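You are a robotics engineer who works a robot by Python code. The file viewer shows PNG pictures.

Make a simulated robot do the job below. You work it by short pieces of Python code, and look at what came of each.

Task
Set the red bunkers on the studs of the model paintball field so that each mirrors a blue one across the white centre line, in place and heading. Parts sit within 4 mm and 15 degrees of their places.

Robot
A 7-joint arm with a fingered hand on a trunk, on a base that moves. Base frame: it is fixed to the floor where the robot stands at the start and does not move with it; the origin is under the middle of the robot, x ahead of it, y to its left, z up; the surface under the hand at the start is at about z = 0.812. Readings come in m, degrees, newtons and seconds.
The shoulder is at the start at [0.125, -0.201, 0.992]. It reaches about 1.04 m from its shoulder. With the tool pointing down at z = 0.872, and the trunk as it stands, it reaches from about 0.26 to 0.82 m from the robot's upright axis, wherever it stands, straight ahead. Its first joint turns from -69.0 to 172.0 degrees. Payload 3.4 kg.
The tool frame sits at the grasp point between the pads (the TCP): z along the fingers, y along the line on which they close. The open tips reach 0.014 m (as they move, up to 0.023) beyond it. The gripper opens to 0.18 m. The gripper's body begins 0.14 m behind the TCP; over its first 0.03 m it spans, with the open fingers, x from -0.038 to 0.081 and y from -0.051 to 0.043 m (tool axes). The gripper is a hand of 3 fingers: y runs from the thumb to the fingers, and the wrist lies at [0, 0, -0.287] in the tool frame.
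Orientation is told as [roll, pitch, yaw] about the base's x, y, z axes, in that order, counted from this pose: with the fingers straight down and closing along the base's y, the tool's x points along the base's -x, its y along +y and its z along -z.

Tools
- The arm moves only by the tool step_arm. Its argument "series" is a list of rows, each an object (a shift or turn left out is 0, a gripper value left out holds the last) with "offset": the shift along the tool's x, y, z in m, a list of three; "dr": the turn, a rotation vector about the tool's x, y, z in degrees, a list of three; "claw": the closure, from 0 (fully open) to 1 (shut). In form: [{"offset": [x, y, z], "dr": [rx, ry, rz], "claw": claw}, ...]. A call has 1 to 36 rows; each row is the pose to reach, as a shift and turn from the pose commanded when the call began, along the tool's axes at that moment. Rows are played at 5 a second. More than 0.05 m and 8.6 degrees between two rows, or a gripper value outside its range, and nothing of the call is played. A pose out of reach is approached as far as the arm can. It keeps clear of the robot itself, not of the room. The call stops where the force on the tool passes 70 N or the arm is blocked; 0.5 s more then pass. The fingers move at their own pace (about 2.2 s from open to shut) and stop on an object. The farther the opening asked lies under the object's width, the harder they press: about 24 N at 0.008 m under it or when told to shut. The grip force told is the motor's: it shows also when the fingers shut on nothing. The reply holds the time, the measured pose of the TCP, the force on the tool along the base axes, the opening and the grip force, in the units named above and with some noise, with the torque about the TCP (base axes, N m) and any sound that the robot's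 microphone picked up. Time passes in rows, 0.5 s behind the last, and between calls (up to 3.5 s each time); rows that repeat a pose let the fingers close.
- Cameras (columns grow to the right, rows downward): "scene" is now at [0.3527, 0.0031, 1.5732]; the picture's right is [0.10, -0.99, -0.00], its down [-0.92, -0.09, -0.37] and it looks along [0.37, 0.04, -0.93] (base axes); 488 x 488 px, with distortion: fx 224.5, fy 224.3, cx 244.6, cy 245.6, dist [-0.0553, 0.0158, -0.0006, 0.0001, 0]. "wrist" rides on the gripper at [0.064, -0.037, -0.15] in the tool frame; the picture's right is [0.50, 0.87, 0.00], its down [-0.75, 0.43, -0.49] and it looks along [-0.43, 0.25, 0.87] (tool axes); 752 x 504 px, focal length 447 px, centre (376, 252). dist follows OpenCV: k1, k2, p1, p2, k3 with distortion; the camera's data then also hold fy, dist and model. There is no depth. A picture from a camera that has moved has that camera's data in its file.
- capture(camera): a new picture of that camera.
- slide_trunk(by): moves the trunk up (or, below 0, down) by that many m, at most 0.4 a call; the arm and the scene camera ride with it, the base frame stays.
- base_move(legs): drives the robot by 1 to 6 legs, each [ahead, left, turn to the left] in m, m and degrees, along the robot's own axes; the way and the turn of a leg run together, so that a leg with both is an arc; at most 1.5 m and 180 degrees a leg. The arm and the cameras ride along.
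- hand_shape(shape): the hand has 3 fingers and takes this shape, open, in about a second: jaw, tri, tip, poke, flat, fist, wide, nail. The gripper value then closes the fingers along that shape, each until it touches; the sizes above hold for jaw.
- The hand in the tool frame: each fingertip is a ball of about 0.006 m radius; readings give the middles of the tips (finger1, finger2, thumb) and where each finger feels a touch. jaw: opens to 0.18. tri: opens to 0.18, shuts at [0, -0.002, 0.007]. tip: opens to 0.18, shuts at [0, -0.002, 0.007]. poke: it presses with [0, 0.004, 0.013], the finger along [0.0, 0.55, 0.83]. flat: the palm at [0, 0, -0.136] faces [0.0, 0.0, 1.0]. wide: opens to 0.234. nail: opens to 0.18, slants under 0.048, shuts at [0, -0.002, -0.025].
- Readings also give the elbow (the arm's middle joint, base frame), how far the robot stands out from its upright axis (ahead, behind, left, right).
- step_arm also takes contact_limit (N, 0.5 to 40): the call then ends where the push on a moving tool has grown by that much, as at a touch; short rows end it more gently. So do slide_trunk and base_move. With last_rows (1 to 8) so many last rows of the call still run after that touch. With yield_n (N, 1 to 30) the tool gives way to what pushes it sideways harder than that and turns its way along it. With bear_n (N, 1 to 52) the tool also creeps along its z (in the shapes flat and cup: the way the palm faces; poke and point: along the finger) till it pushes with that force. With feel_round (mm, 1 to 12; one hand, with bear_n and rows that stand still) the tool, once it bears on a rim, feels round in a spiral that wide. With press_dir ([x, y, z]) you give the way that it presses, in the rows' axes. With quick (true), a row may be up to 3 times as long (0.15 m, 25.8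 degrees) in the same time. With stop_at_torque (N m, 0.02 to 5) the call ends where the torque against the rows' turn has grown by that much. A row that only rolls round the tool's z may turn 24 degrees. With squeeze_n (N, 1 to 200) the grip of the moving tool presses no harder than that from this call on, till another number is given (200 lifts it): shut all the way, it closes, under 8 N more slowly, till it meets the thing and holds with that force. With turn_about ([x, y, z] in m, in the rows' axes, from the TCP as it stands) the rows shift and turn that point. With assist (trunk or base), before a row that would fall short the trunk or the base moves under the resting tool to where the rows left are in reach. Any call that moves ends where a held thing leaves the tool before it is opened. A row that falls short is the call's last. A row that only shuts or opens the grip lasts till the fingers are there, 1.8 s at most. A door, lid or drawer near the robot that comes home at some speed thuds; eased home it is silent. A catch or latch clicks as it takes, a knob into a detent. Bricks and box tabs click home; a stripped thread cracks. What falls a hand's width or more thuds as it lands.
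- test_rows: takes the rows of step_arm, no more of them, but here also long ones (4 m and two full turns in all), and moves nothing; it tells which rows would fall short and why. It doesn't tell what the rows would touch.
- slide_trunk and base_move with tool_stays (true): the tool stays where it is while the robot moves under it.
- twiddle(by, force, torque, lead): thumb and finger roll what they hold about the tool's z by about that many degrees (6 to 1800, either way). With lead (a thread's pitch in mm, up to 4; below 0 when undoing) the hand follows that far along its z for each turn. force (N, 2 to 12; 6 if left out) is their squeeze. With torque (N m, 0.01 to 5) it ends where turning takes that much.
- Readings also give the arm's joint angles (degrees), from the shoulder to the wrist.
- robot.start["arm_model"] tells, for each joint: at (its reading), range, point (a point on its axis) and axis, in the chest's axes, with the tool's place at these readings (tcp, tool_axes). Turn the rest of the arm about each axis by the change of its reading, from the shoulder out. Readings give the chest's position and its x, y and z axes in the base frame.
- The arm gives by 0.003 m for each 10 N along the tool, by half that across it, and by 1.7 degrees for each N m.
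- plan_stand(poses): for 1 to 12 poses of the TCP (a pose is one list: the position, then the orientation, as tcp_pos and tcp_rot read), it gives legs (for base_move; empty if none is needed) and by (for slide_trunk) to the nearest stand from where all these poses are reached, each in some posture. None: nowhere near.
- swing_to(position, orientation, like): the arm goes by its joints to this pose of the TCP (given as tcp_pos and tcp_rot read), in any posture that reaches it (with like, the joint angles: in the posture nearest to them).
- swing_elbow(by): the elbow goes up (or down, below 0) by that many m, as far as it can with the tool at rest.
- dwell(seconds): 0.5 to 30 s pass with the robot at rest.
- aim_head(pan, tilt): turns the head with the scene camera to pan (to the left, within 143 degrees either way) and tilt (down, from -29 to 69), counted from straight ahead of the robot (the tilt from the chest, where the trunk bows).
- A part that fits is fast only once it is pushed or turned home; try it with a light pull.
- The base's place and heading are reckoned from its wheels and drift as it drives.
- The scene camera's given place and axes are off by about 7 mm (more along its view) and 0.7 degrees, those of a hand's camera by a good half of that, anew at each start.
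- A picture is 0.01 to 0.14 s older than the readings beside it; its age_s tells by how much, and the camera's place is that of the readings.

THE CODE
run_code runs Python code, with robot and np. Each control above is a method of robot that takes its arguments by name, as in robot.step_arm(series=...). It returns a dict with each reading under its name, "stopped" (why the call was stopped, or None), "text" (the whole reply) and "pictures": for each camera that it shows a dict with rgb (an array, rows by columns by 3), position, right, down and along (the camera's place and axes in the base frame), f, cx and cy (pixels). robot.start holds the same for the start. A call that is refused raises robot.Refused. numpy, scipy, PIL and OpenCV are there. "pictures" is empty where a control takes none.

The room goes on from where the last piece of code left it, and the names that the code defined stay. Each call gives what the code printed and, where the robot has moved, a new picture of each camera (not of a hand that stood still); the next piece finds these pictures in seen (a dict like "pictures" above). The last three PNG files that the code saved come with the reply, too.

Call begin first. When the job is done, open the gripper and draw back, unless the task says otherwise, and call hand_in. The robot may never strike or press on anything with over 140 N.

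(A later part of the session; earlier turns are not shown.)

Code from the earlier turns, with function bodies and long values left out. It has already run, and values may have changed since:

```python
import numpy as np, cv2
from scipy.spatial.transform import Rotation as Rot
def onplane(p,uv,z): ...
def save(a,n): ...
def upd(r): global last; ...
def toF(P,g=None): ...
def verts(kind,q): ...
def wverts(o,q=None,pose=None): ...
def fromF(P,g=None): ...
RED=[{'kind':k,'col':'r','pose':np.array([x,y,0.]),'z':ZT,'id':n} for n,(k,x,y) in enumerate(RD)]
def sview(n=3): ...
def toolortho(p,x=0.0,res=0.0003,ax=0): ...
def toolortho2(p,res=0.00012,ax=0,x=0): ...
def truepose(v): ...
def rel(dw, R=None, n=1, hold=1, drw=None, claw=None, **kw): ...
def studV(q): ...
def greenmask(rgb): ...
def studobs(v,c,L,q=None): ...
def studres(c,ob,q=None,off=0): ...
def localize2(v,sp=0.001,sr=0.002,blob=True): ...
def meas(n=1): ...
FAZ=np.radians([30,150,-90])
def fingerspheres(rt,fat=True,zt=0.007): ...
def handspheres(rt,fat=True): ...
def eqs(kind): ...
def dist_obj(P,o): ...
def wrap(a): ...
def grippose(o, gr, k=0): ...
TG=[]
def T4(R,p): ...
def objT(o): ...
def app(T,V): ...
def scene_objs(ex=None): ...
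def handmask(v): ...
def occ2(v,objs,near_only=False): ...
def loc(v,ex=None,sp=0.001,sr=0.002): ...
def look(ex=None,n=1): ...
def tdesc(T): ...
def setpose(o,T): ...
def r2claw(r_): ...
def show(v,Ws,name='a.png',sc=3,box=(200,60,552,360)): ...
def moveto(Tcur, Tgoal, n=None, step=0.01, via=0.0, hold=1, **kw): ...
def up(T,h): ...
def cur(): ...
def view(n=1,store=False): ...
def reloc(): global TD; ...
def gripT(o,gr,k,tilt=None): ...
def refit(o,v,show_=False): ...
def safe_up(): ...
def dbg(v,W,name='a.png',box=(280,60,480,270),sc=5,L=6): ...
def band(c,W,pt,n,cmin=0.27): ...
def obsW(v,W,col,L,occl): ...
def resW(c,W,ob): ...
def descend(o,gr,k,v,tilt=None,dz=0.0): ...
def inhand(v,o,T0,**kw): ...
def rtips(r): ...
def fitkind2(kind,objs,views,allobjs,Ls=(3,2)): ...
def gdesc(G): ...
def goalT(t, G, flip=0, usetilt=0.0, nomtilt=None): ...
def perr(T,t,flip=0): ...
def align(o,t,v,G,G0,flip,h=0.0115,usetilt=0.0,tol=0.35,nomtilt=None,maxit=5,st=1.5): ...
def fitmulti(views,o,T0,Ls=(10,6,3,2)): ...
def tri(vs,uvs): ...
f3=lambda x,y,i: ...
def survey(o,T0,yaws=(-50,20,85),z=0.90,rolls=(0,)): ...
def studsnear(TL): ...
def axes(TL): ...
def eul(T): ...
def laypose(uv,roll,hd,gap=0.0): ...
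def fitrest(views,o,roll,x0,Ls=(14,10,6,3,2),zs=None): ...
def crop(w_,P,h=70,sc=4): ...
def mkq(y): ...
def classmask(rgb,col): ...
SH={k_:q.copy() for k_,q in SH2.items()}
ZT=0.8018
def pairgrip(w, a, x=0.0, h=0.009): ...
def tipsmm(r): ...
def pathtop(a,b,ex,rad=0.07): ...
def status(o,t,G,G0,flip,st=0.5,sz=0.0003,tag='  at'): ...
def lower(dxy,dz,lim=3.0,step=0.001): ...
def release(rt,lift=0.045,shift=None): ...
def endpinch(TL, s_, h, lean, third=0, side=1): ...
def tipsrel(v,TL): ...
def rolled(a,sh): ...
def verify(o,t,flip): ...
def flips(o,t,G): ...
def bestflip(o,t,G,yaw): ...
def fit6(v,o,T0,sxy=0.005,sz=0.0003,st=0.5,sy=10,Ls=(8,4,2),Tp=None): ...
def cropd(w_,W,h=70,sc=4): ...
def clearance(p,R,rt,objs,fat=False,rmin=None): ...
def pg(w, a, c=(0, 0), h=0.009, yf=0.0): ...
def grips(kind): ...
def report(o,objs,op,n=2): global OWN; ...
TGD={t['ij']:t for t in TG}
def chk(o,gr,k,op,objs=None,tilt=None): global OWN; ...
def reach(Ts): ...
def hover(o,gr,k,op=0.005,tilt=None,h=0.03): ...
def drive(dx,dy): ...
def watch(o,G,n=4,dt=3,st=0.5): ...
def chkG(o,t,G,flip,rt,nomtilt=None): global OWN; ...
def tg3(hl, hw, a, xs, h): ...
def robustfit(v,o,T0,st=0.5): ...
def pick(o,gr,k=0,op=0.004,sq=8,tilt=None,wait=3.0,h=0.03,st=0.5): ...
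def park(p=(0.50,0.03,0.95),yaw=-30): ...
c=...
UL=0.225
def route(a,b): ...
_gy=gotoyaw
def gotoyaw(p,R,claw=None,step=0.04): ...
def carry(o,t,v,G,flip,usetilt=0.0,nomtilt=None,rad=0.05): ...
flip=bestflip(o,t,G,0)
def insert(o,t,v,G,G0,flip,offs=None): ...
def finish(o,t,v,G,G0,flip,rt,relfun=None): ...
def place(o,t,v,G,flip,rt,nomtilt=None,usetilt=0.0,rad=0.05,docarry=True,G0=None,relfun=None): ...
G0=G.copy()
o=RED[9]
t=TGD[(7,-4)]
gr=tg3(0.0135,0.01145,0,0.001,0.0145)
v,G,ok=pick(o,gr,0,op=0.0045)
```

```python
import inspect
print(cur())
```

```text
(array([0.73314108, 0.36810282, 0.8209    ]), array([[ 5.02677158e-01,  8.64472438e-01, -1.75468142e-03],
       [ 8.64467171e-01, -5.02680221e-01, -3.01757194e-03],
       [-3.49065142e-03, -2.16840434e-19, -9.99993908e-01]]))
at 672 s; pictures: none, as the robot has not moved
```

```python
r=rel([0,0,0.07],n=7)
r=upd(robot.step_arm(series=[{'claw':0.6}]*3))
print(r['text'])
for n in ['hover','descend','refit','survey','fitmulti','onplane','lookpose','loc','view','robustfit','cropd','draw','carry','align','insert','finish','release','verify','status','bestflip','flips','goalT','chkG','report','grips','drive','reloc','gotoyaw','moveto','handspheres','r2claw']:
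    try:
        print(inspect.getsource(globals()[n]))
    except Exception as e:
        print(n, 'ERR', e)
```

```text
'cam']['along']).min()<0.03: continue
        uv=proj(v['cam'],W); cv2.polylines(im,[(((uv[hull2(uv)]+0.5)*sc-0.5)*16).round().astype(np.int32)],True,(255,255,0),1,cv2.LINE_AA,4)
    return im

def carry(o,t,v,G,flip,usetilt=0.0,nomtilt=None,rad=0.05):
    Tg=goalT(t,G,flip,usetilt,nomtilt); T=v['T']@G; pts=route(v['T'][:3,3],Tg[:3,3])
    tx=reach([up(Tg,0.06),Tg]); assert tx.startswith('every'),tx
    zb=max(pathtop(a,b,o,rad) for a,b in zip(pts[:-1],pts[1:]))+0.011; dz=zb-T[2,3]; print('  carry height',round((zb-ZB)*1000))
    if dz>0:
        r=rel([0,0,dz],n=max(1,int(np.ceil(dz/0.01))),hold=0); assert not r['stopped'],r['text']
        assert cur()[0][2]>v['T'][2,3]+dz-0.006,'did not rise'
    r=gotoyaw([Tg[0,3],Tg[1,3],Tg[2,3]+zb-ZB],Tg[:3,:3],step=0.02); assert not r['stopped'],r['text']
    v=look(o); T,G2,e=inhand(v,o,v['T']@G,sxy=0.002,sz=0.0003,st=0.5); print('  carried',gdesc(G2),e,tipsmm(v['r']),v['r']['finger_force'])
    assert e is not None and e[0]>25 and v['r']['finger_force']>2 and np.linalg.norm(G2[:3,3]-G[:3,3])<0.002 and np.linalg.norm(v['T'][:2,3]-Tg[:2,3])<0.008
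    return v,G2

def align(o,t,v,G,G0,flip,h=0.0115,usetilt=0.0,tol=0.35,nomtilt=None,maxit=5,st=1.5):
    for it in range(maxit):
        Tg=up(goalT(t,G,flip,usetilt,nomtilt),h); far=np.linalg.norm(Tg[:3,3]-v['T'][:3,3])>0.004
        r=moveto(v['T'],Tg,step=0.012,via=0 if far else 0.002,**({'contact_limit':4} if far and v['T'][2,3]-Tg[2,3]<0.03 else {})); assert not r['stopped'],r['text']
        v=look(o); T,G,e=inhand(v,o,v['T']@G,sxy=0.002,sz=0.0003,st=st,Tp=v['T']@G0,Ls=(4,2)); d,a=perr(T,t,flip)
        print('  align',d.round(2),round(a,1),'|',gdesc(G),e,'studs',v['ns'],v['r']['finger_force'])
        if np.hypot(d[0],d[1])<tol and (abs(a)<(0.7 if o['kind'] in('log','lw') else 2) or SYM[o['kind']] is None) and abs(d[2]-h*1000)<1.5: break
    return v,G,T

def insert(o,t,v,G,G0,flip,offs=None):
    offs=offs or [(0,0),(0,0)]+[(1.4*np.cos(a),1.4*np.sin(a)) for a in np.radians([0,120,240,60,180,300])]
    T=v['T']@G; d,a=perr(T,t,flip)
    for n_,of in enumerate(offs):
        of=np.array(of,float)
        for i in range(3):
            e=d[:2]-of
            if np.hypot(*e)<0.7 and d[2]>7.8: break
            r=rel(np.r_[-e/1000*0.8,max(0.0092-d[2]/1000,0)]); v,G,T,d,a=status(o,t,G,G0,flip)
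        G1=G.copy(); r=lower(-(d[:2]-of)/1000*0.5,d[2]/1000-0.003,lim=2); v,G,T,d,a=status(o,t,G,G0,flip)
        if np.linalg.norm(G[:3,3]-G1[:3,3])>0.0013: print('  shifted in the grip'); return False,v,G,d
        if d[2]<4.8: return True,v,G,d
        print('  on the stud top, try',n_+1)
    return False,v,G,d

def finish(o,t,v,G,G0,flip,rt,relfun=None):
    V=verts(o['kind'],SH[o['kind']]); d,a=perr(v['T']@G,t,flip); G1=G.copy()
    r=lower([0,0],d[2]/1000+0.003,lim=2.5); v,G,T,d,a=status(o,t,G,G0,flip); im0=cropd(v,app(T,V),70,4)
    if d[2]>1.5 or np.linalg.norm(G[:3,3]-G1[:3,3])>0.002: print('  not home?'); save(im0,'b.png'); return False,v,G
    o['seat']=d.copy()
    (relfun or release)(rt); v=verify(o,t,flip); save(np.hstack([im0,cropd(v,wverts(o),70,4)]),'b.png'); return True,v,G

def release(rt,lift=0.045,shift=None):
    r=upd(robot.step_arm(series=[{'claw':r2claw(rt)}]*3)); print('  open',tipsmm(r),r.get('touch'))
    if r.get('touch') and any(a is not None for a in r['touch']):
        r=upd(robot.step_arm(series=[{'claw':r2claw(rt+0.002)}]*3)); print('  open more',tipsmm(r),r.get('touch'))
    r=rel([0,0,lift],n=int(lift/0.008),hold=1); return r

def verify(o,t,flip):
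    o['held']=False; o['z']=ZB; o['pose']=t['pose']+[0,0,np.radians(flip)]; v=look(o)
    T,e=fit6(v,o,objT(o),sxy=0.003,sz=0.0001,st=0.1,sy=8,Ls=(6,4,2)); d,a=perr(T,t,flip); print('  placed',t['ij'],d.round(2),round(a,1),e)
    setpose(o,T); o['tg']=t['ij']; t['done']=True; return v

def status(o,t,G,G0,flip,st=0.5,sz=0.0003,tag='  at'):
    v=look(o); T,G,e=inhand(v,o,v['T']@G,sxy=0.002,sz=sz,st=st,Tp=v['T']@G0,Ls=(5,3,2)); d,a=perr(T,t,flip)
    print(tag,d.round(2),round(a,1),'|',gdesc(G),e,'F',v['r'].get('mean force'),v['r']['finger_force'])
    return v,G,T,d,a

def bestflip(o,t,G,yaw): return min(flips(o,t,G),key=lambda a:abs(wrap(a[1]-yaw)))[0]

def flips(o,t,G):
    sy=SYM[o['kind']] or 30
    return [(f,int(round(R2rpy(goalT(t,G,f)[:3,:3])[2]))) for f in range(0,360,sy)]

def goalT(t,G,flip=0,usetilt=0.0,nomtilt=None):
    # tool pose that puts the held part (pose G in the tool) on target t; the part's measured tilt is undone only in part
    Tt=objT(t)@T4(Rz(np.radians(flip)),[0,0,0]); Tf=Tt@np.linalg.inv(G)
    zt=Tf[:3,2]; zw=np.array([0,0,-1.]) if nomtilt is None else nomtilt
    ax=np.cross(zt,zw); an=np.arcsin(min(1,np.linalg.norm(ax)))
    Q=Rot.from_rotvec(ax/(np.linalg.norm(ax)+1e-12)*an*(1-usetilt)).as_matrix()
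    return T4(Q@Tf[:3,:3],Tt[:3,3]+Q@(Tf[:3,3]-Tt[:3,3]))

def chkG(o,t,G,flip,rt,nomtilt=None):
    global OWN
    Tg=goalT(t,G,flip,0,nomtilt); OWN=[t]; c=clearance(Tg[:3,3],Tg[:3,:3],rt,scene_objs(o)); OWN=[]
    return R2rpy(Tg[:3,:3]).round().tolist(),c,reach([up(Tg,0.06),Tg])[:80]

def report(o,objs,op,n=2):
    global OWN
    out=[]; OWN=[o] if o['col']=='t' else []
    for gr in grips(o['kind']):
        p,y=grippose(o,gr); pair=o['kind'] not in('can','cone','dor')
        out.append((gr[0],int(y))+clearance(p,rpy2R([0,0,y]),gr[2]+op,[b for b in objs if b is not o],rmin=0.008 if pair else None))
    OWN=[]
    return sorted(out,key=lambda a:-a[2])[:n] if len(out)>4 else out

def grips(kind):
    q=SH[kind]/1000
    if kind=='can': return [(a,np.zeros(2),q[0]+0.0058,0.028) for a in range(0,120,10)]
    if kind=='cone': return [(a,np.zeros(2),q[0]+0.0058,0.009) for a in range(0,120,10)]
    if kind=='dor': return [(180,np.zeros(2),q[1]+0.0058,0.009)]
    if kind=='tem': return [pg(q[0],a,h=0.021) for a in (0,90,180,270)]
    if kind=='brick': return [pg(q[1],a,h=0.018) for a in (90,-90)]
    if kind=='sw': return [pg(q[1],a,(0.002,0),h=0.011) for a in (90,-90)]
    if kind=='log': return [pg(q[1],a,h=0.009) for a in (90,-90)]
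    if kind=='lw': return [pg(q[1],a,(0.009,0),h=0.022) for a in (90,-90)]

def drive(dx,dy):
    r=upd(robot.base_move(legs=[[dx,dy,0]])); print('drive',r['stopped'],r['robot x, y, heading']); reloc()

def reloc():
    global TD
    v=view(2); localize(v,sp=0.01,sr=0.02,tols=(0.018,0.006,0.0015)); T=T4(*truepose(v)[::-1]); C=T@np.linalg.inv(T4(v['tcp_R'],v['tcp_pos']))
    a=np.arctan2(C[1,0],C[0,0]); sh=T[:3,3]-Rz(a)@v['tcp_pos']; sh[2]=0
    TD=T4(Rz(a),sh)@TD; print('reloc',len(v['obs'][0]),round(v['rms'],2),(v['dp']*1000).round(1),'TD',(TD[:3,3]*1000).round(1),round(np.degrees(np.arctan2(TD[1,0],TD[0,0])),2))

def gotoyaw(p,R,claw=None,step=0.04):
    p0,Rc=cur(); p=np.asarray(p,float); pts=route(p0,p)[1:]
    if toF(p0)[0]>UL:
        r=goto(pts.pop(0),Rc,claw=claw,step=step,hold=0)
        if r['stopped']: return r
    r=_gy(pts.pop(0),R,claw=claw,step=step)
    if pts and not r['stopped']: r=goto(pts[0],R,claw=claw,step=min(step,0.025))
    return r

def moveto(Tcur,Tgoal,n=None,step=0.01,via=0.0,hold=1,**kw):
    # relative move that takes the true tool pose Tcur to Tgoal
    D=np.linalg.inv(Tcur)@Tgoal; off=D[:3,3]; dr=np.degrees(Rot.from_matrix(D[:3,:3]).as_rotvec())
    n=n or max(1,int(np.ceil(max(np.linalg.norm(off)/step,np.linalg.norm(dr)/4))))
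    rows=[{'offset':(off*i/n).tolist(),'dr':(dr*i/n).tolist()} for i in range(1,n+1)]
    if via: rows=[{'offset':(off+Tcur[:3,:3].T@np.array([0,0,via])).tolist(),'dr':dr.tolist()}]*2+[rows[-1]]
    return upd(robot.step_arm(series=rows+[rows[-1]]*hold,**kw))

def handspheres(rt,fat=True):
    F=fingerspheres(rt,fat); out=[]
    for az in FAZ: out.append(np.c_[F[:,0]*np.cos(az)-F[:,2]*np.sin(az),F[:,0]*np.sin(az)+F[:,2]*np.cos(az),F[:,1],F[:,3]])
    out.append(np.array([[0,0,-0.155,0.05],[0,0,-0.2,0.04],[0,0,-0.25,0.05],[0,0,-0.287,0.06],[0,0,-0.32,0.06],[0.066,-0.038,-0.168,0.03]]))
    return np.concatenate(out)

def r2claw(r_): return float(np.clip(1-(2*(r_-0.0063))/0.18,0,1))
at 676 s; pictures: scene, wrist
```

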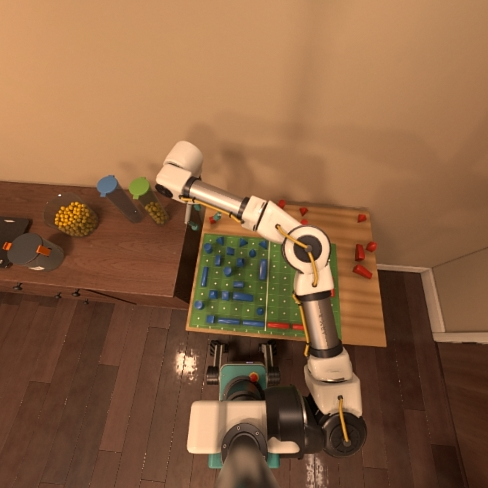

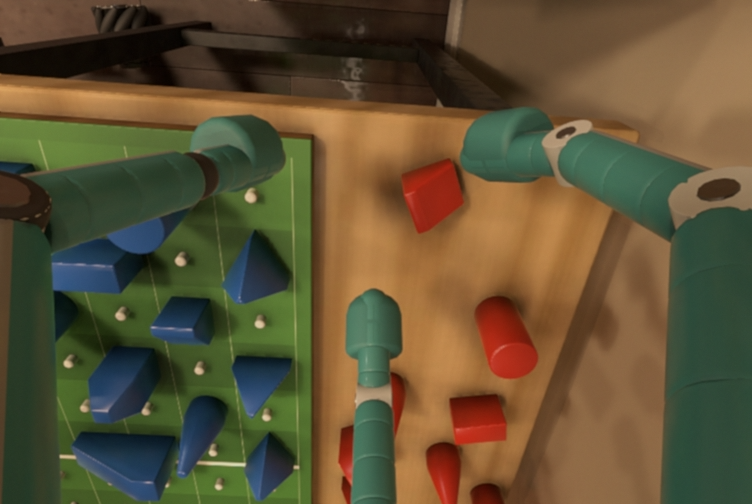

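```python
o=RED[9]; print(o.keys(),o['pose'],o.get('held'))
v=look(o,2); print(v['ns'],v['nl'],v['dp'])
p=onplane(v['cam'],np.array([430.,192.]),ZT+0.008); print(p,toF(p))
out=[]
for hd in range(0,360,30):
    try:
        T,e=fitrest([v],o,0,[p[0],p[1],np.radians(hd)]); out.append((e[0],T)); print(hd,e,(T[:3,3]*1000).round(1),round(np.degrees(np.arctan2(T[1,0],T[0,0])),1))
    except Exception as ex: print(hd,ex)
T=max(out,key=lambda a:a[0])[1]
V=verts(o['kind'],SH[o['kind']])
save(np.hstack([cropd(v,app(T,V),70,4),cv2.resize(v['rgb'][125:265,362:502],(560,560),interpolation=cv2.INTER_CUBIC)]),'a.png')
```

```text
dict_keys(['kind', 'col', 'pose', 'z', 'id', 'err']) [0.73994697 0.36526156 2.60532304] None
11 14 [-0.00136681  0.00195323 -0.00100137 -0.00046644 -0.00329899  0.00157375]
[0.76383095 0.34786455 0.8098    ] [0.2416103  0.23690287 0.8098    ]
0 (41, 0.62) [764.  349.  801.8] 15.7
30 (42, 0.6) [764.  349.  801.8] 16.0
60 (26, 0.28) [763.7 348.4 801.8] 63.2
90 (22, 0.68) [764.2 348.  801.8] 92.4
120 (27, 0.65) [766.  346.9 801.8] 126.4
150 (16, 0.79) [767.1 349.9 801.8] 142.0
180 (92, 0.23) [764.8 349.1 801.8] -160.6
210 (92, 0.24) [764.9 349.1 801.8] -160.7
240 (91, 0.26) [764.9 349.1 801.8] -160.6
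270 (18, 0.81) [764.8 348.9 801.8] -85.9
300 (26, 0.24) [762.8 346.3 801.8] -69.0
330 (32, 0.09) [761.1 353.7 801.8] -48.1
at 676 s; pictures: scene, wrist, a.png
```

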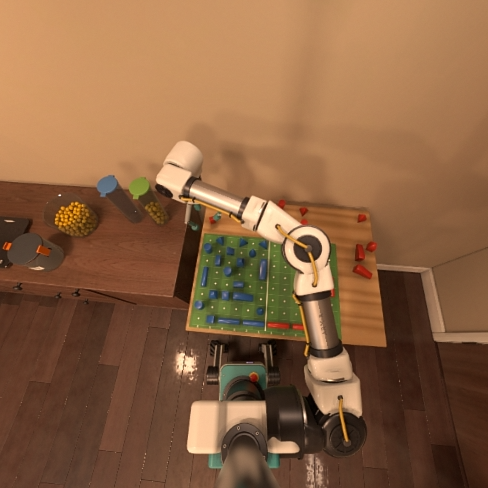

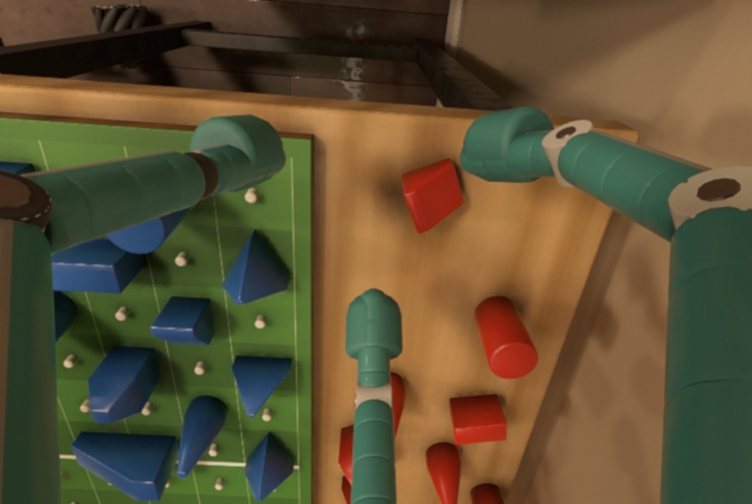

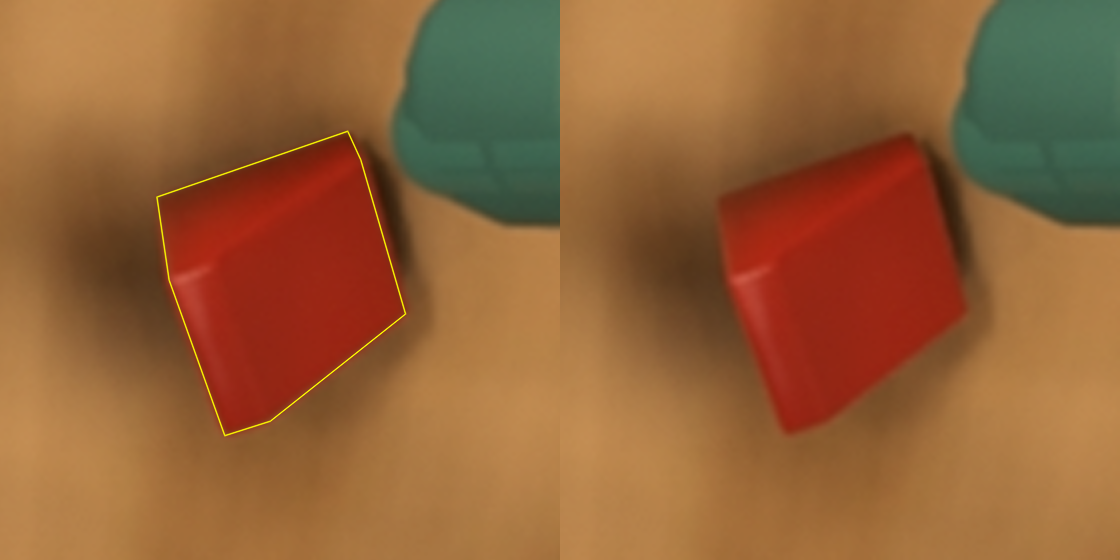

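```python
setpose(o,T); t=TGD[(7,-4)]; print(t['pose'],np.degrees(t['pose'][2]))
for nm,gr in [('low',tg3(0.0135,0.01145,180,0.004,0.0086)),('p90',pg(0.01145,90,(0.002,0),h=0.012,yf=-0.002)),('p-90',pg(0.01145,-90,(0.002,0),h=0.012,yf=-0.002))]:
    for k in ((0,1,2) if nm=='low' else (0,)):
        G=np.linalg.inv(gripT(o,gr,k))@objT(o)
        print(nm,k,'pick',chk(o,gr,k,0.004),'\n     place',chkG(o,t,G,0,gr[2]+0.003))
print([ (b['id'],b['kind'],(toF(np.r_[b['pose'][:2],0])[:2]*1000).round().tolist(),round(np.degrees(b['pose'][2]))) for b in RED])
print([ (b['ij'],b['kind'],round(np.degrees(b['pose'][2])),b.get('done')) for b in TG])
```

```text
[ 0.59514471 -0.02316506 -1.65610196] -94.8876528980514
low 0 pick ([0.0, 0.0, 109.0], (np.float64(38.0), 'board', 22), 'would fall short: row 6, 7 (row 6: joint 2, 3, 5, 7 at its end (1 is a') 
     place ([0.0, 0.0, 175.0], (np.float64(3.4), 'stud', 161), 'would fall short: row 13, 14, 15, 16, 17, 18 (row 13: joint 3, 7 at its end (1 i')
low 1 pick ([0.0, 0.0, -131.0], (np.float64(38.0), 'board', 45), 'every row is in reach') 
     place ([0.0, 0.0, -65.0], (np.float64(3.4), 'stud', 191), 'every row is in reach')
low 2 pick ([0.0, 0.0, -11.0], (np.float64(38.0), 'board', 45), 'every row is in reach') 
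     place ([0.0, 0.0, 55.0], (np.float64(3.4), 'stud', 191), 'every row is in reach')
p90 0 pick ([0.0, 0.0, 19.0], (np.float64(14.2), 'board', 67), 'every row is in reach') 
     place ([0.0, 0.0, 85.0], (np.float64(-8.7), 'rbrick(6, -5)', 191), 'would fall short: row 13, 14, 15, 16 (row 13: joint 1, 3, 7 at its end (1 is at ')
p-90 0 pick ([0.0, 0.0, -161.0], (np.float64(39.7), 'board', 36), 'every row is in reach') 
     place ([0.0, 0.0, -95.0], (np.float64(7.0), 'stud', 183), 'every row is in reach')
[(0, 'log', [-146.0, -127.0], 85), (1, 'log', [-147.0, -42.0], 85), (2, 'log', [1.0, -232.0], 175), (3, 'lw', [69.0, -361.0], 63), (4, 'lw', [150.0, -354.0], 166), (5, 'tem', [175.0, -404.0], 155), (6, 'tem', [217.0, 28.0], -157), (7, 'sw', [-63.0, -147.0], -5), (8, 'sw', [-147.0, -189.0], 86), (9, 'sw', [243.0, 238.0], -161), (10, 'dor', [303.0, -381.0], 135), (11, 'dor', [314.0, -137.0], 164), (12, 'dor', [219.0, -39.0], 257), (13, 'can', [244.0, -130.0], 161), (14, 'can', [328.0, -41.0], 177), (15, 'can', [296.0, 153.0], -168), (16, 'cone', [283.0, 10.0], -175), (17, 'cone', [231.0, 83.0], -168), (18, 'brick', [298.0, 68.0], -173), (19, 'brick', [63.0, -189.0], -1)]
[((1, -1.5), 'log', -95, True), ((1, -3.5), 'log', -95, True), ((1, -5), 'sw', 85, True), ((2, -1), 'cone', -5, None), ((2, -6), 'can', -5, None), ((3, -2.5), 'lw', -95, None), ((3, -4), 'sw', -5, True), ((3, -5), 'tem', -5, None), ((4, -3), 'brick', -95, None), ((4.5, -6), 'log', -5, True), ((5.5, -1), 'lw', -5, None), ((5, -4), 'can', -5, None), ((6, -3), 'tem', -5, None), ((6, -5), 'brick', -5, True), ((7, -2), 'cone', -5, None), ((7, -4), 'sw', -95, None), ((7, -6), 'can', -5, None), ((8, -1), 'dor', -95, None), ((8, -3), 'dor', 85, None), ((8, -5), 'dor', -95, None)]
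at 676 s; pictures: scene, wrist
```

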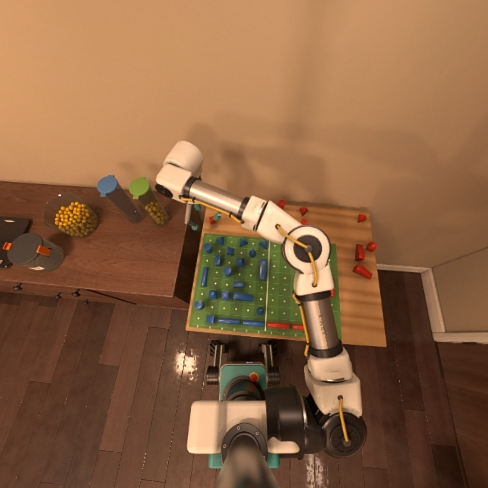

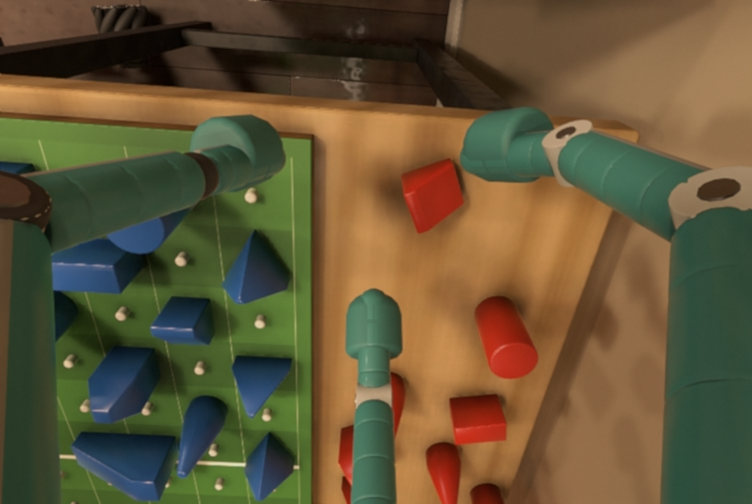

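```python
gr=pg(0.01145,-90,(0.002,0),h=0.011,yf=-0.002)
v,G,ok=pick(o,gr,0,op=0.004)
```

```text
part 9 moved [ 0.72 -0.22] -0.4 (106, 110, 0.1, 0.25) studs 15 lm 19 dp [ 1.3  2.9 -0.3]
  part 9 moved [-0.08  0.07] 0.2 (120, 142, 0.08, 0.28) studs 6 lm 11 dp [-0.2  1.9 -0.3]
  off [-0.1  0.8 29.6] tips r [34.4 34.2 34. ]
  down: stop None off [-0.8 -1.2 -0.3] None
  part 9 moved [-0.09  0.07] -0.0 (141, 167, 0.16, 0.64) studs 2 lm 6 dp [0.2 1.7 0.2]
  shut [[15.2, 7.8, 5.8], [-6.3, 5.0, 5.1], [-0.3, -19.0, 5.8]] 7.4 [True, True, True]
  lower: stopped in row 5: the force on the tool changed by as much as was asked; the commanded pose now lies on the row's line, as far along as the tool got [0.5, -0.8, 0.7] []
  grip [ -7.3  -5.3 -18.1] tilt 0.2 hd 29.0 (97, 167, 0.15, 0.47) [0.36, -0.28, 1.6] dp [0.4 3.2 0.2]
  hold [ -7.3  -5.4 -18.1] tilt 0.3 hd 29.0 (114, 166, 0.16, 0.44) [[14.3, 7.3, 5.9], [-7.7, 5.2, 6.6], [-0.3, -19.0, 5.8]] 7.8
  hold [ -7.2  -5.4 -18.1] tilt 0.5 hd 28.8 (114, 167, 0.16, 0.43) [[14.3, 7.3, 5.9], [-7.7, 5.2, 6.6], [-0.3, -19.0, 5.8]] 7.7
  drift 0.07 OK
at 697 s; pictures: scene, wrist, a.png
```

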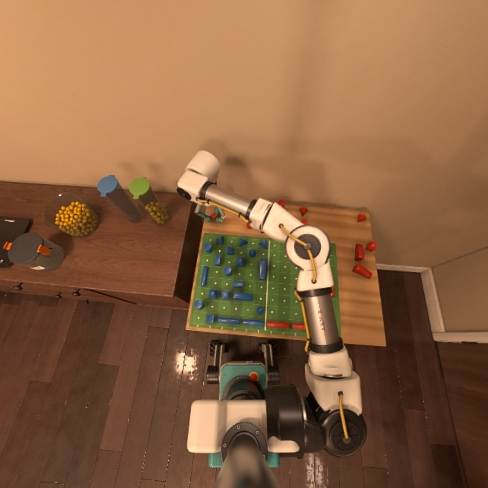

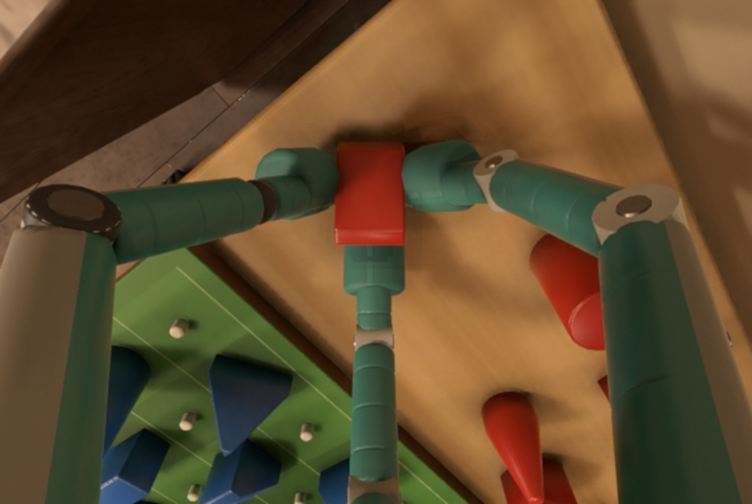

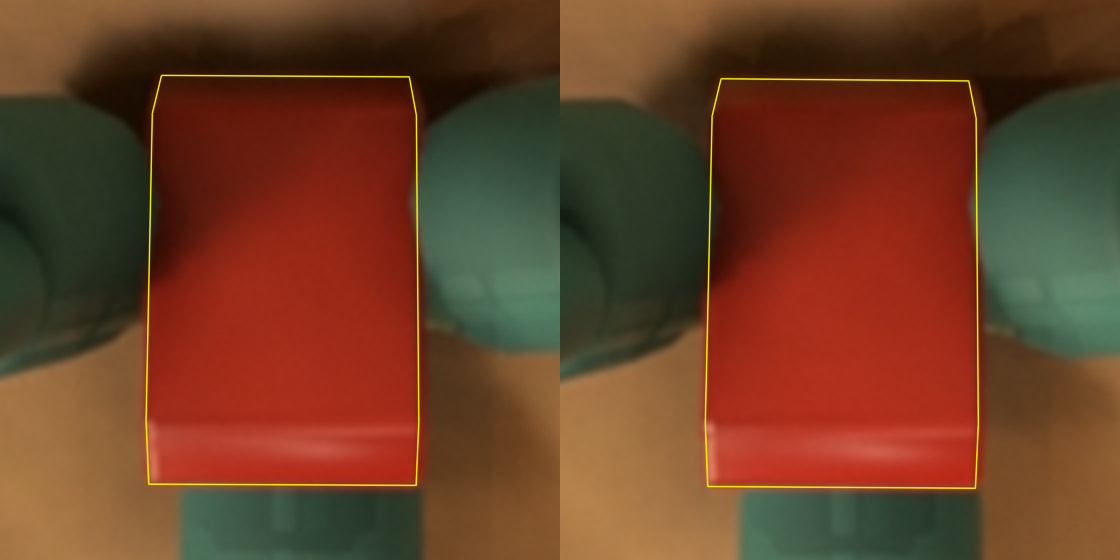

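```python
c=chkG(o,t,G,0,0.023); print(c)
assert c[1][0]>1 and c[2].startswith('every')
ok,v,G=place(o,t,v,G,0,0.023)
```

```text
([0.0, 0.0, -124.0], (np.float64(1.2), 'stud', 190), 'every row is in reach')
  carry height 50
  carried [-10.7  -6.3 -18. ] tilt 0.5 hd 28.2 (77, 168, 0.06, 0.53) [[15.2, 9.6, 6.9], [-7.3, 4.1, 5.0], [0.2, -18.9, 7.0]] 3.5
Traceback (most recent call last):
  File "code96", line 3, in <module>
    ok,v,G=place(o,t,v,G,0,0.023)
           ~~~~~^^^^^^^^^^^^^^^^^
  File "code87", line 24, in place
    if docarry: v,G=carry(o,t,v,G,flip,usetilt,nomtilt,rad)
                    ~~~~~^^^^^^^^^^^^^^^^^^^^^^^^^^^^^^^^^^
  File "code85", line 27, in carry
    assert e is not None and e[0]>25 and v['r']['finger_force']>2 and np.linalg.norm(G2[:3,3]-G[:3,3])<0.002 and np.linalg.norm(v['T'][:2,3]-Tg[:2,3])<0.008
           ^^^^^^^^^^^^^^^^^^^^^^^^^^^^^^^^^^^^^^^^^^^^^^^^^^^^^^^^^^^^^^^^^^^^^^^^^^^^^^^^^^^^^^^^^^^^^^^^^^^^^^^^^^^^^^^^^^^^^^^^^^^^^^^^^^^^^^^^^^^^^^^^^
AssertionError
at 705 s; pictures: scene, wrist
```

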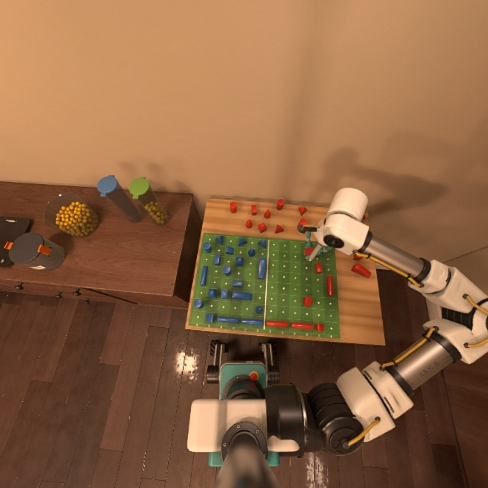

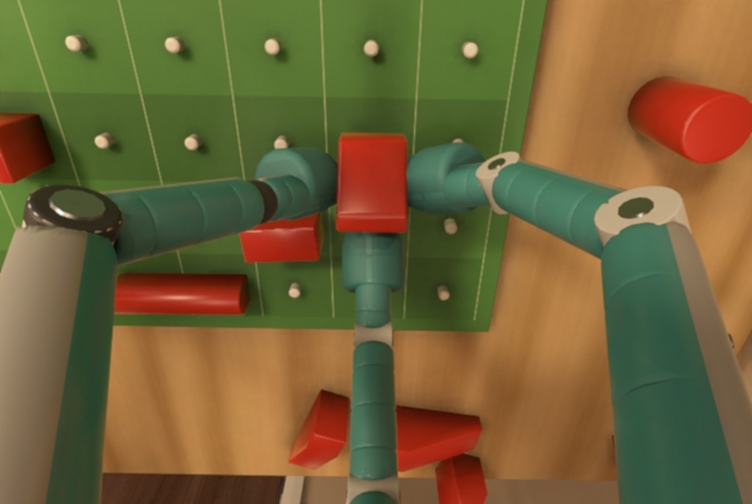

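```python
v=look(o); T,G2,e=inhand(v,o,v['T']@G,sxy=0.004,sz=0.0003,st=1.0,Ls=(14,8,4,2)); print(gdesc(G2),e,tipsmm(v['r']),v['r']['finger_force'],v['r'].get('touch'))
assert e is not None and e[0]>25
G=G2
ok,v,G=place(o,t,v,G,0,0.023,docarry=False)
```

```text
[-12.   -7.1 -18.1] tilt 0.7 hd 28.3 (75, 167, 0.18, 0.45) [[15.2, 9.6, 6.9], [-7.3, 4.1, 5.0], [0.2, -18.9, 7.0]] 3.6 [[0.0127, 0.0063, 0.0054], None, [0.0017, -0.0139, 0.0076]]
  align [-0.29  0.81 12.75] -0.5 | [-12.   -7.1 -18. ] tilt 0.7 hd 28.1 (55, 168, 0.18, 0.34) studs 10 3.5
  lower: None [0.3, -1.3, 1.0] []
  at [-0.45 -0.81  9.1 ] -0.8 | [-11.2  -6.8 -18. ] tilt 0.7 hd 27.8 (85, 168, 0.06, 0.28) F [-0.02, 0.0, 0.44] 3.6
  at [-0.45 -0.73  9.19] -0.6 | [-11.3  -6.7 -18. ] tilt 0.7 hd 27.9 (83, 168, 0.07, 0.31) F [-0.1, -0.27, 0.76] 3.2
  at [ 0.22 -0.05  9.1 ] -0.8 | [-11.4  -6.9 -18. ] tilt 0.7 hd 27.8 (82, 168, 0.09, 0.26) F [0.28, -0.37, -0.27] 3.6
  lower: None [0.7, 1.6, 0.9] []
  at [-0.03  0.03  3.23] -0.6 | [-11.3  -6.8 -18. ] tilt 0.7 hd 27.9 (83, 168, 0.06, 0.28) F [0.17, 0.37, -0.09] 3.5
  lower: stopped in row 5: the force on the tool changed by as much as was asked; the commanded pose now lies on the row's line, as far along as the tool got [0.3, 0.2, 1.3] []
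  at [ 0.01 -0.11  1.34] -0.9 | [-11.   -6.9 -18. ] tilt 0.6 hd 27.6 (82, 168, 0.07, 0.43) F [0.27, -0.18, 1.61] 5.2
  open [[20.6, 11.2, 7.6], [-20.1, 10.7, 7.6], [-0.3, -23.3, 6.3]] None
  placed (7, -4) [-0.14  0.18  0.  ] 0.2 (64, 131, 0.05, 0.35)
at 719 s; pictures: scene, wrist, b.png
```

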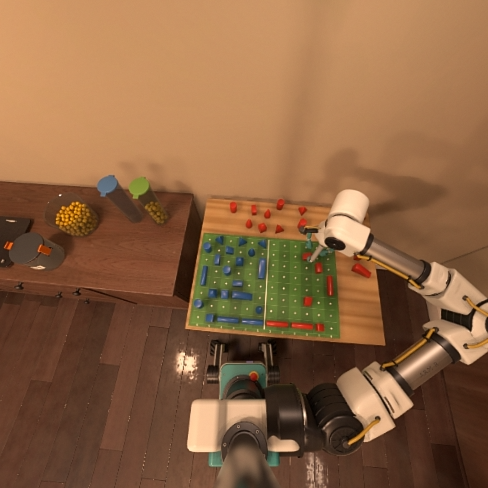

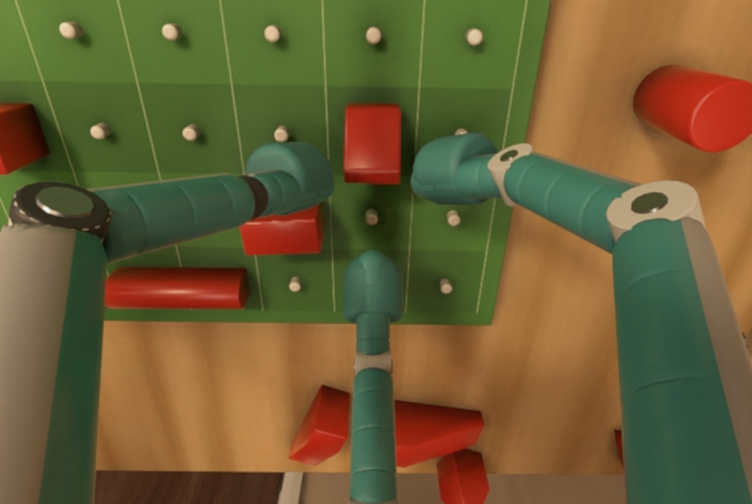

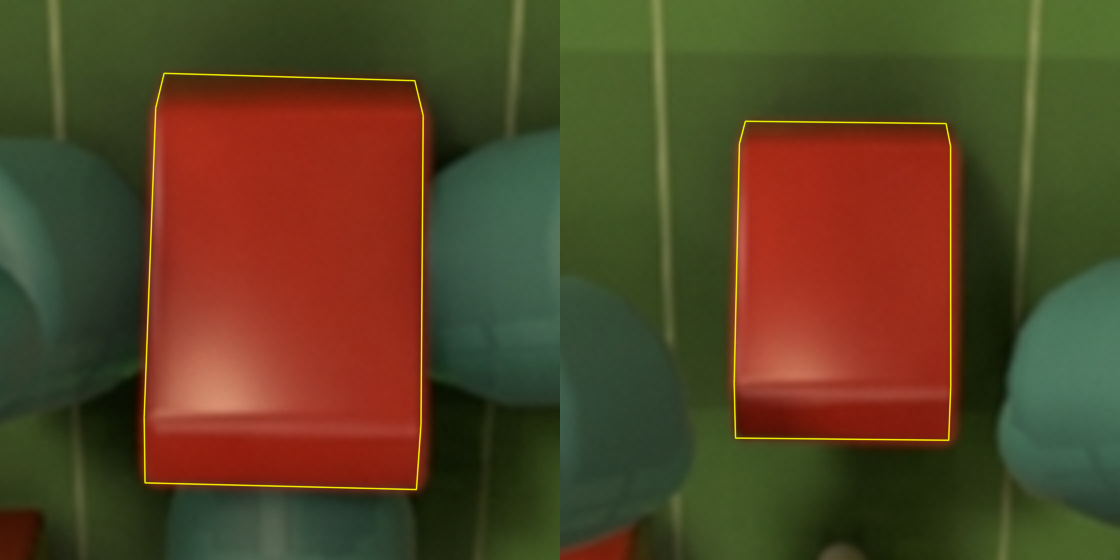

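```python
o=RED[18]; t=TGD[(4,-3)]
for a in (90,-90):
  for yf in (0.002,0.0,-0.001):
    gr=pg(0.0085,a,h=0.017,yf=yf)
    G=np.linalg.inv(gripT(o,gr,0))@objT(o)
    print(a,yf,'pick',chk(o,gr,0,0.003))
    for f in (0,180): print('     place',f,chkG(o,t,G,f,gr[2]+0.001))
```

```text
90 0.002 pick ([0.0, 0.0, 7.0], (np.float64(14.1), 'rcone17', 6), 'every row is in reach')
     place 0 ([0.0, 0.0, 85.0], (np.float64(2.0), 'rsw(3, -4)', 315), 'would fall short: row 13, 14, 15 (row 13: joint 1, 7 at its end (1 is at the sho')
     place 180 ([0.0, 0.0, -95.0], (np.float64(19.1), 'stud', 316), 'every row is in reach')
90 0.0 pick ([0.0, 0.0, 7.0], (np.float64(13.3), 'rcone17', 6), 'every row is in reach')
     place 0 ([0.0, 0.0, 85.0], (np.float64(-0.3), 'rsw(3, -4)', 316), 'would fall short: row 13, 14, 15 (row 13: joint 1, 7 at its end (1 is at the sho')
     place 180 ([0.0, 0.0, -95.0], (np.float64(19.2), 'stud', 314), 'every row is in reach')
90 -0.001 pick ([0.0, 0.0, 7.0], (np.float64(13.0), 'rcone17', 6), 'every row is in reach')
     place 0 ([0.0, 0.0, 85.0], (np.float64(-1.7), 'rsw(3, -4)', 317), 'would fall short: row 13, 14, 15 (row 13: joint 1, 7 at its end (1 is at the sho')
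     place 180 ([0.0, 0.0, -95.0], (np.float64(19.2), 'stud', 313), 'every row is in reach')
-90 0.002 pick ([0.0, 0.0, -173.0], (np.float64(15.7), 'rcone16', -24), 'every row is in reach')
     place 0 ([0.0, 0.0, -95.0], (np.float64(19.1), 'stud', 316), 'every row is in reach')
     place 180 ([0.0, 0.0, 85.0], (np.float64(2.0), 'rsw(3, -4)', 315), 'would fall short: row 13, 14, 15 (row 13: joint 1, 7 at its end (1 is at the sho')
-90 0.0 pick ([0.0, 0.0, -173.0], (np.float64(13.0), 'rcone16', -24), 'every row is in reach')
     place 0 ([0.0, 0.0, -95.0], (np.float64(19.2), 'stud', 314), 'every row is in reach')
     place 180 ([0.0, 0.0, 85.0], (np.float64(-0.3), 'rsw(3, -4)', 316), 'would fall short: row 13, 14, 15 (row 13: joint 1, 7 at its end (1 is at the sho')
-90 -0.001 pick ([0.0, 0.0, -173.0], (np.float64(11.7), 'rcone16', -24), 'every row is in reach')
     place 0 ([0.0, 0.0, -95.0], (np.float64(19.2), 'stud', 313), 'every row is in reach')
     place 180 ([0.0, 0.0, 85.0], (np.float64(-1.7), 'rsw(3, -4)', 317), 'would fall short: row 13, 14, 15 (row 13: joint 1, 7 at its end (1 is at the sho')
at 719 s; pictures: scene, wrist
```

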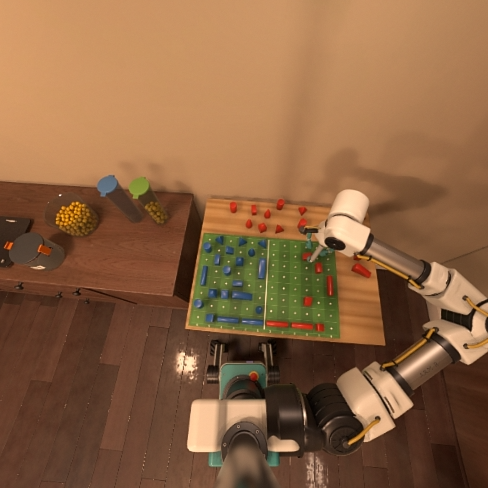

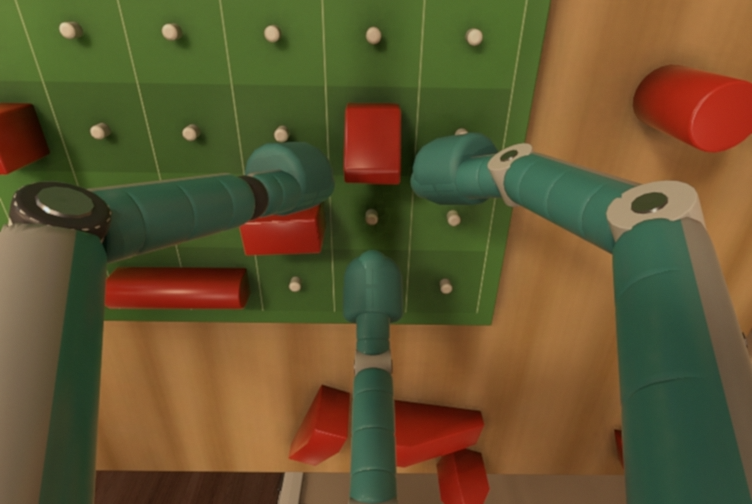

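```python
gr=pg(0.0085,90,h=0.017,yf=0.0); tl=(0,4,0)
print(chk(o,gr,0,0.003,tilt=tl))
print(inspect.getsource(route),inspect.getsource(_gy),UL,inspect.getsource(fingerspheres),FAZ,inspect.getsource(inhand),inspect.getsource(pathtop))
v,G,ok=pick(o,gr,0,op=0.003,tilt=tl)
```

```text
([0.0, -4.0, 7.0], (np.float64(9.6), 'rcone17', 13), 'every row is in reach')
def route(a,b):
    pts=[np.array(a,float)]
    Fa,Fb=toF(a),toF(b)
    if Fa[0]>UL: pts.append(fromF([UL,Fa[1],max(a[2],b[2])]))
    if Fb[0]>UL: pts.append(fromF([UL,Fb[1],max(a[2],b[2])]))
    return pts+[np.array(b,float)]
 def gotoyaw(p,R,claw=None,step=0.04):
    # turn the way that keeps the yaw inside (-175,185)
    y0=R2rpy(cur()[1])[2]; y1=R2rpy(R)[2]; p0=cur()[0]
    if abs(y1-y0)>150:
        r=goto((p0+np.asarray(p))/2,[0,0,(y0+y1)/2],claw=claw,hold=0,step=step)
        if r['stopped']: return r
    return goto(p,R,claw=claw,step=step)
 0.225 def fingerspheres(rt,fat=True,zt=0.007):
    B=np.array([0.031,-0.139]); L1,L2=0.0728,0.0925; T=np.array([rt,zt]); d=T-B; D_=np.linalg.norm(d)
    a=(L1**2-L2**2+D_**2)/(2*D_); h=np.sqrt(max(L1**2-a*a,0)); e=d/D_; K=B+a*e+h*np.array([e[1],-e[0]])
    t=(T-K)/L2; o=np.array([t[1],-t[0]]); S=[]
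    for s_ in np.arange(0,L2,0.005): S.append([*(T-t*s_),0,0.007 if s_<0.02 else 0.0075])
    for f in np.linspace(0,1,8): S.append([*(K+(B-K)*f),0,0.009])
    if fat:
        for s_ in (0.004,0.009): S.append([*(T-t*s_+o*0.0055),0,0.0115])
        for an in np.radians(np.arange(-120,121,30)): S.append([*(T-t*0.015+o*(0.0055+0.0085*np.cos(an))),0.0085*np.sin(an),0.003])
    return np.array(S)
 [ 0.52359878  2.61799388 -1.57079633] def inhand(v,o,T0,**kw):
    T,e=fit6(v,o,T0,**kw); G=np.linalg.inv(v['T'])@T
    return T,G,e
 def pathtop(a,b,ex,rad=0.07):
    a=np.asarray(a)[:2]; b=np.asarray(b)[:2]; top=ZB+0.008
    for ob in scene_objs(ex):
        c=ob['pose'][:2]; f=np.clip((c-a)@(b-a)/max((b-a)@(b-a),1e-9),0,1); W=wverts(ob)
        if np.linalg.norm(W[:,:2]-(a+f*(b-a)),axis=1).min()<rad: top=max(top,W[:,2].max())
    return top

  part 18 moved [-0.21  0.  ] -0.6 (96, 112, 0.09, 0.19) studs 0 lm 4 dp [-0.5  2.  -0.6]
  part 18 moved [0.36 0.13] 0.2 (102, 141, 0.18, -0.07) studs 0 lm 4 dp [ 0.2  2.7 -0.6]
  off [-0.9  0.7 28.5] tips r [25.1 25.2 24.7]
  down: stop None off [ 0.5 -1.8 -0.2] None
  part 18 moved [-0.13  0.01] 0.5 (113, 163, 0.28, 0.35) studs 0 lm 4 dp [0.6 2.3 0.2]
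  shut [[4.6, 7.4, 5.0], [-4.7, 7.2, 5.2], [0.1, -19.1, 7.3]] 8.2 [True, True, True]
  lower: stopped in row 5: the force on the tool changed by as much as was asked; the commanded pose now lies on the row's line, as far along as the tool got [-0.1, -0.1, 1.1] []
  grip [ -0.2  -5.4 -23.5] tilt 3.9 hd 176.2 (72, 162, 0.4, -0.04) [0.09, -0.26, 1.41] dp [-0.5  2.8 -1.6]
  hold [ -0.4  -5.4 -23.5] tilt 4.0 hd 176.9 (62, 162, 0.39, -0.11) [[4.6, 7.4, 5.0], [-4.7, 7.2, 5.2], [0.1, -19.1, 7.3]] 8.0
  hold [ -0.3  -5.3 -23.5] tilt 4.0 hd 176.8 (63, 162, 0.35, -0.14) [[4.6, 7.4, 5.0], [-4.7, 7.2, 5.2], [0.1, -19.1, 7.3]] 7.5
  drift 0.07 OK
at 742 s; pictures: scene, wrist, a.png
```

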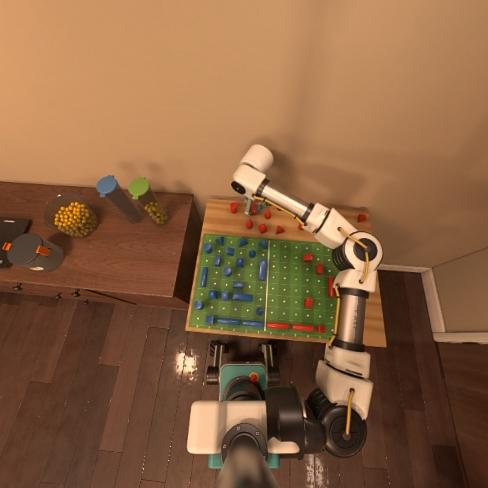

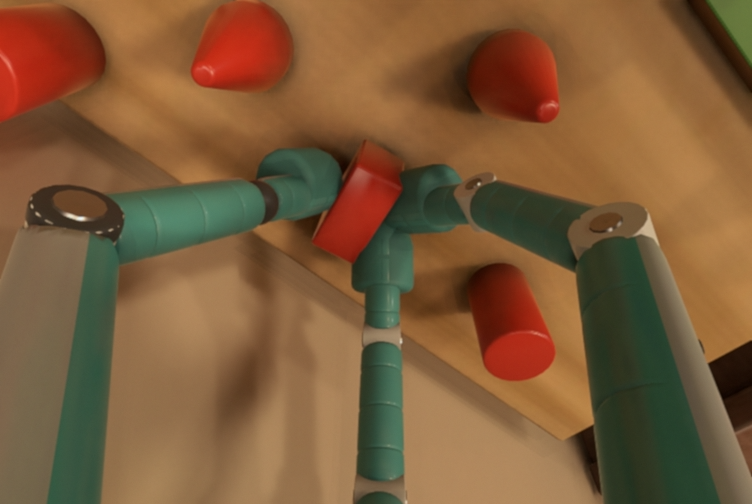

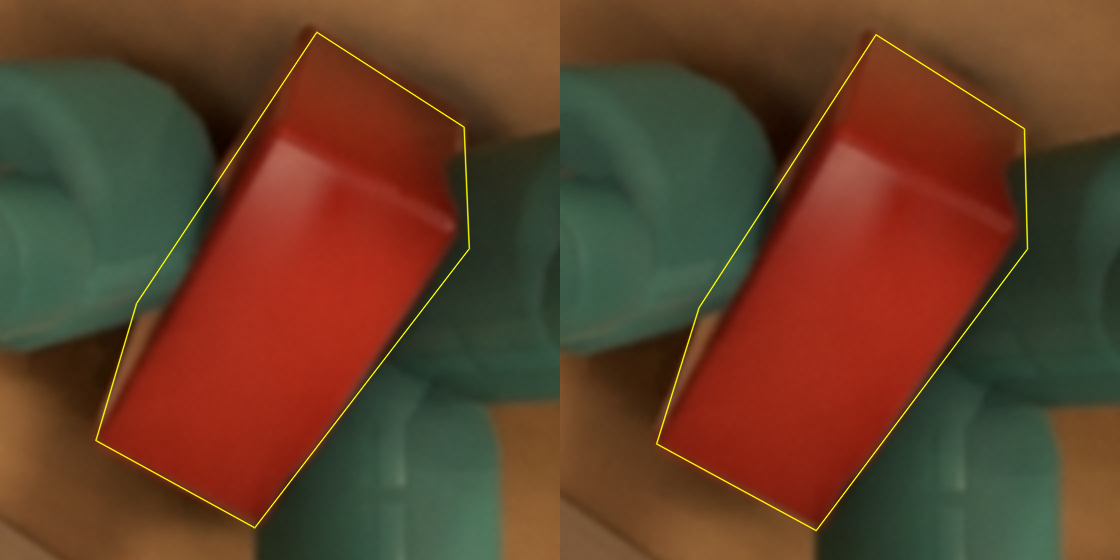

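```python
v=look(o,2); V=verts(o['kind'],SH[o['kind']]); ims=[]
T0=v['T']@G
for rx in (0,-8,8):
    Ts=T0@T4(np.eye(3),[0,0,0.017])@T4(Rot.from_euler('x',rx,degrees=True).as_matrix(),[0,0,0])@T4(np.eye(3),[0,0,-0.017])
    T,e=fit6(v,o,Ts,sxy=0.004,sz=0.0007,st=8,sy=8,Ls=(10,6,4,2)); print(rx,gdesc(np.linalg.inv(v['T'])@T),e,Rot.from_matrix(T[:3,:3]).as_euler('xyz',degrees=True).round(1),T[:3,3].round(4))
    ims.append(cropd(v,app(T,V),70,4))
save(np.hstack(ims),'a.png'); print(v['r']['finger_force'],v['r']['touch'],tipsmm(v['r']))
```

```text
0 [ -0.6  -6.6 -23.5] tilt 4.6 hd 177.7 (61, 159, 0.19, 0.04) [   1.9   -0.2 -175.8] [0.8055 0.1773 0.8069]
-8 [ -1.   -4.8 -23.3] tilt 6.3 hd 178.2 (65, 162, 0.26, 0.05) [  -2.3   -1.9 -175.3] [0.8049 0.179  0.807 ]
8 [ -0.6  -7.1 -23.4] tilt 5.2 hd 177.5 (52, 163, 0.19, 0.04) [   3.1   -0.2 -176. ] [0.8055 0.1768 0.807 ]
7.8 [[0.0038, 0.0033, 0.005], [-0.0048, 0.0029, 0.0051], [0.0001, -0.0145, 0.0059]] [[4.6, 7.4, 5.0], [-4.7, 7.2, 5.2], [0.1, -19.1, 7.3]]
at 743 s; pictures: scene, wrist, a.png
```

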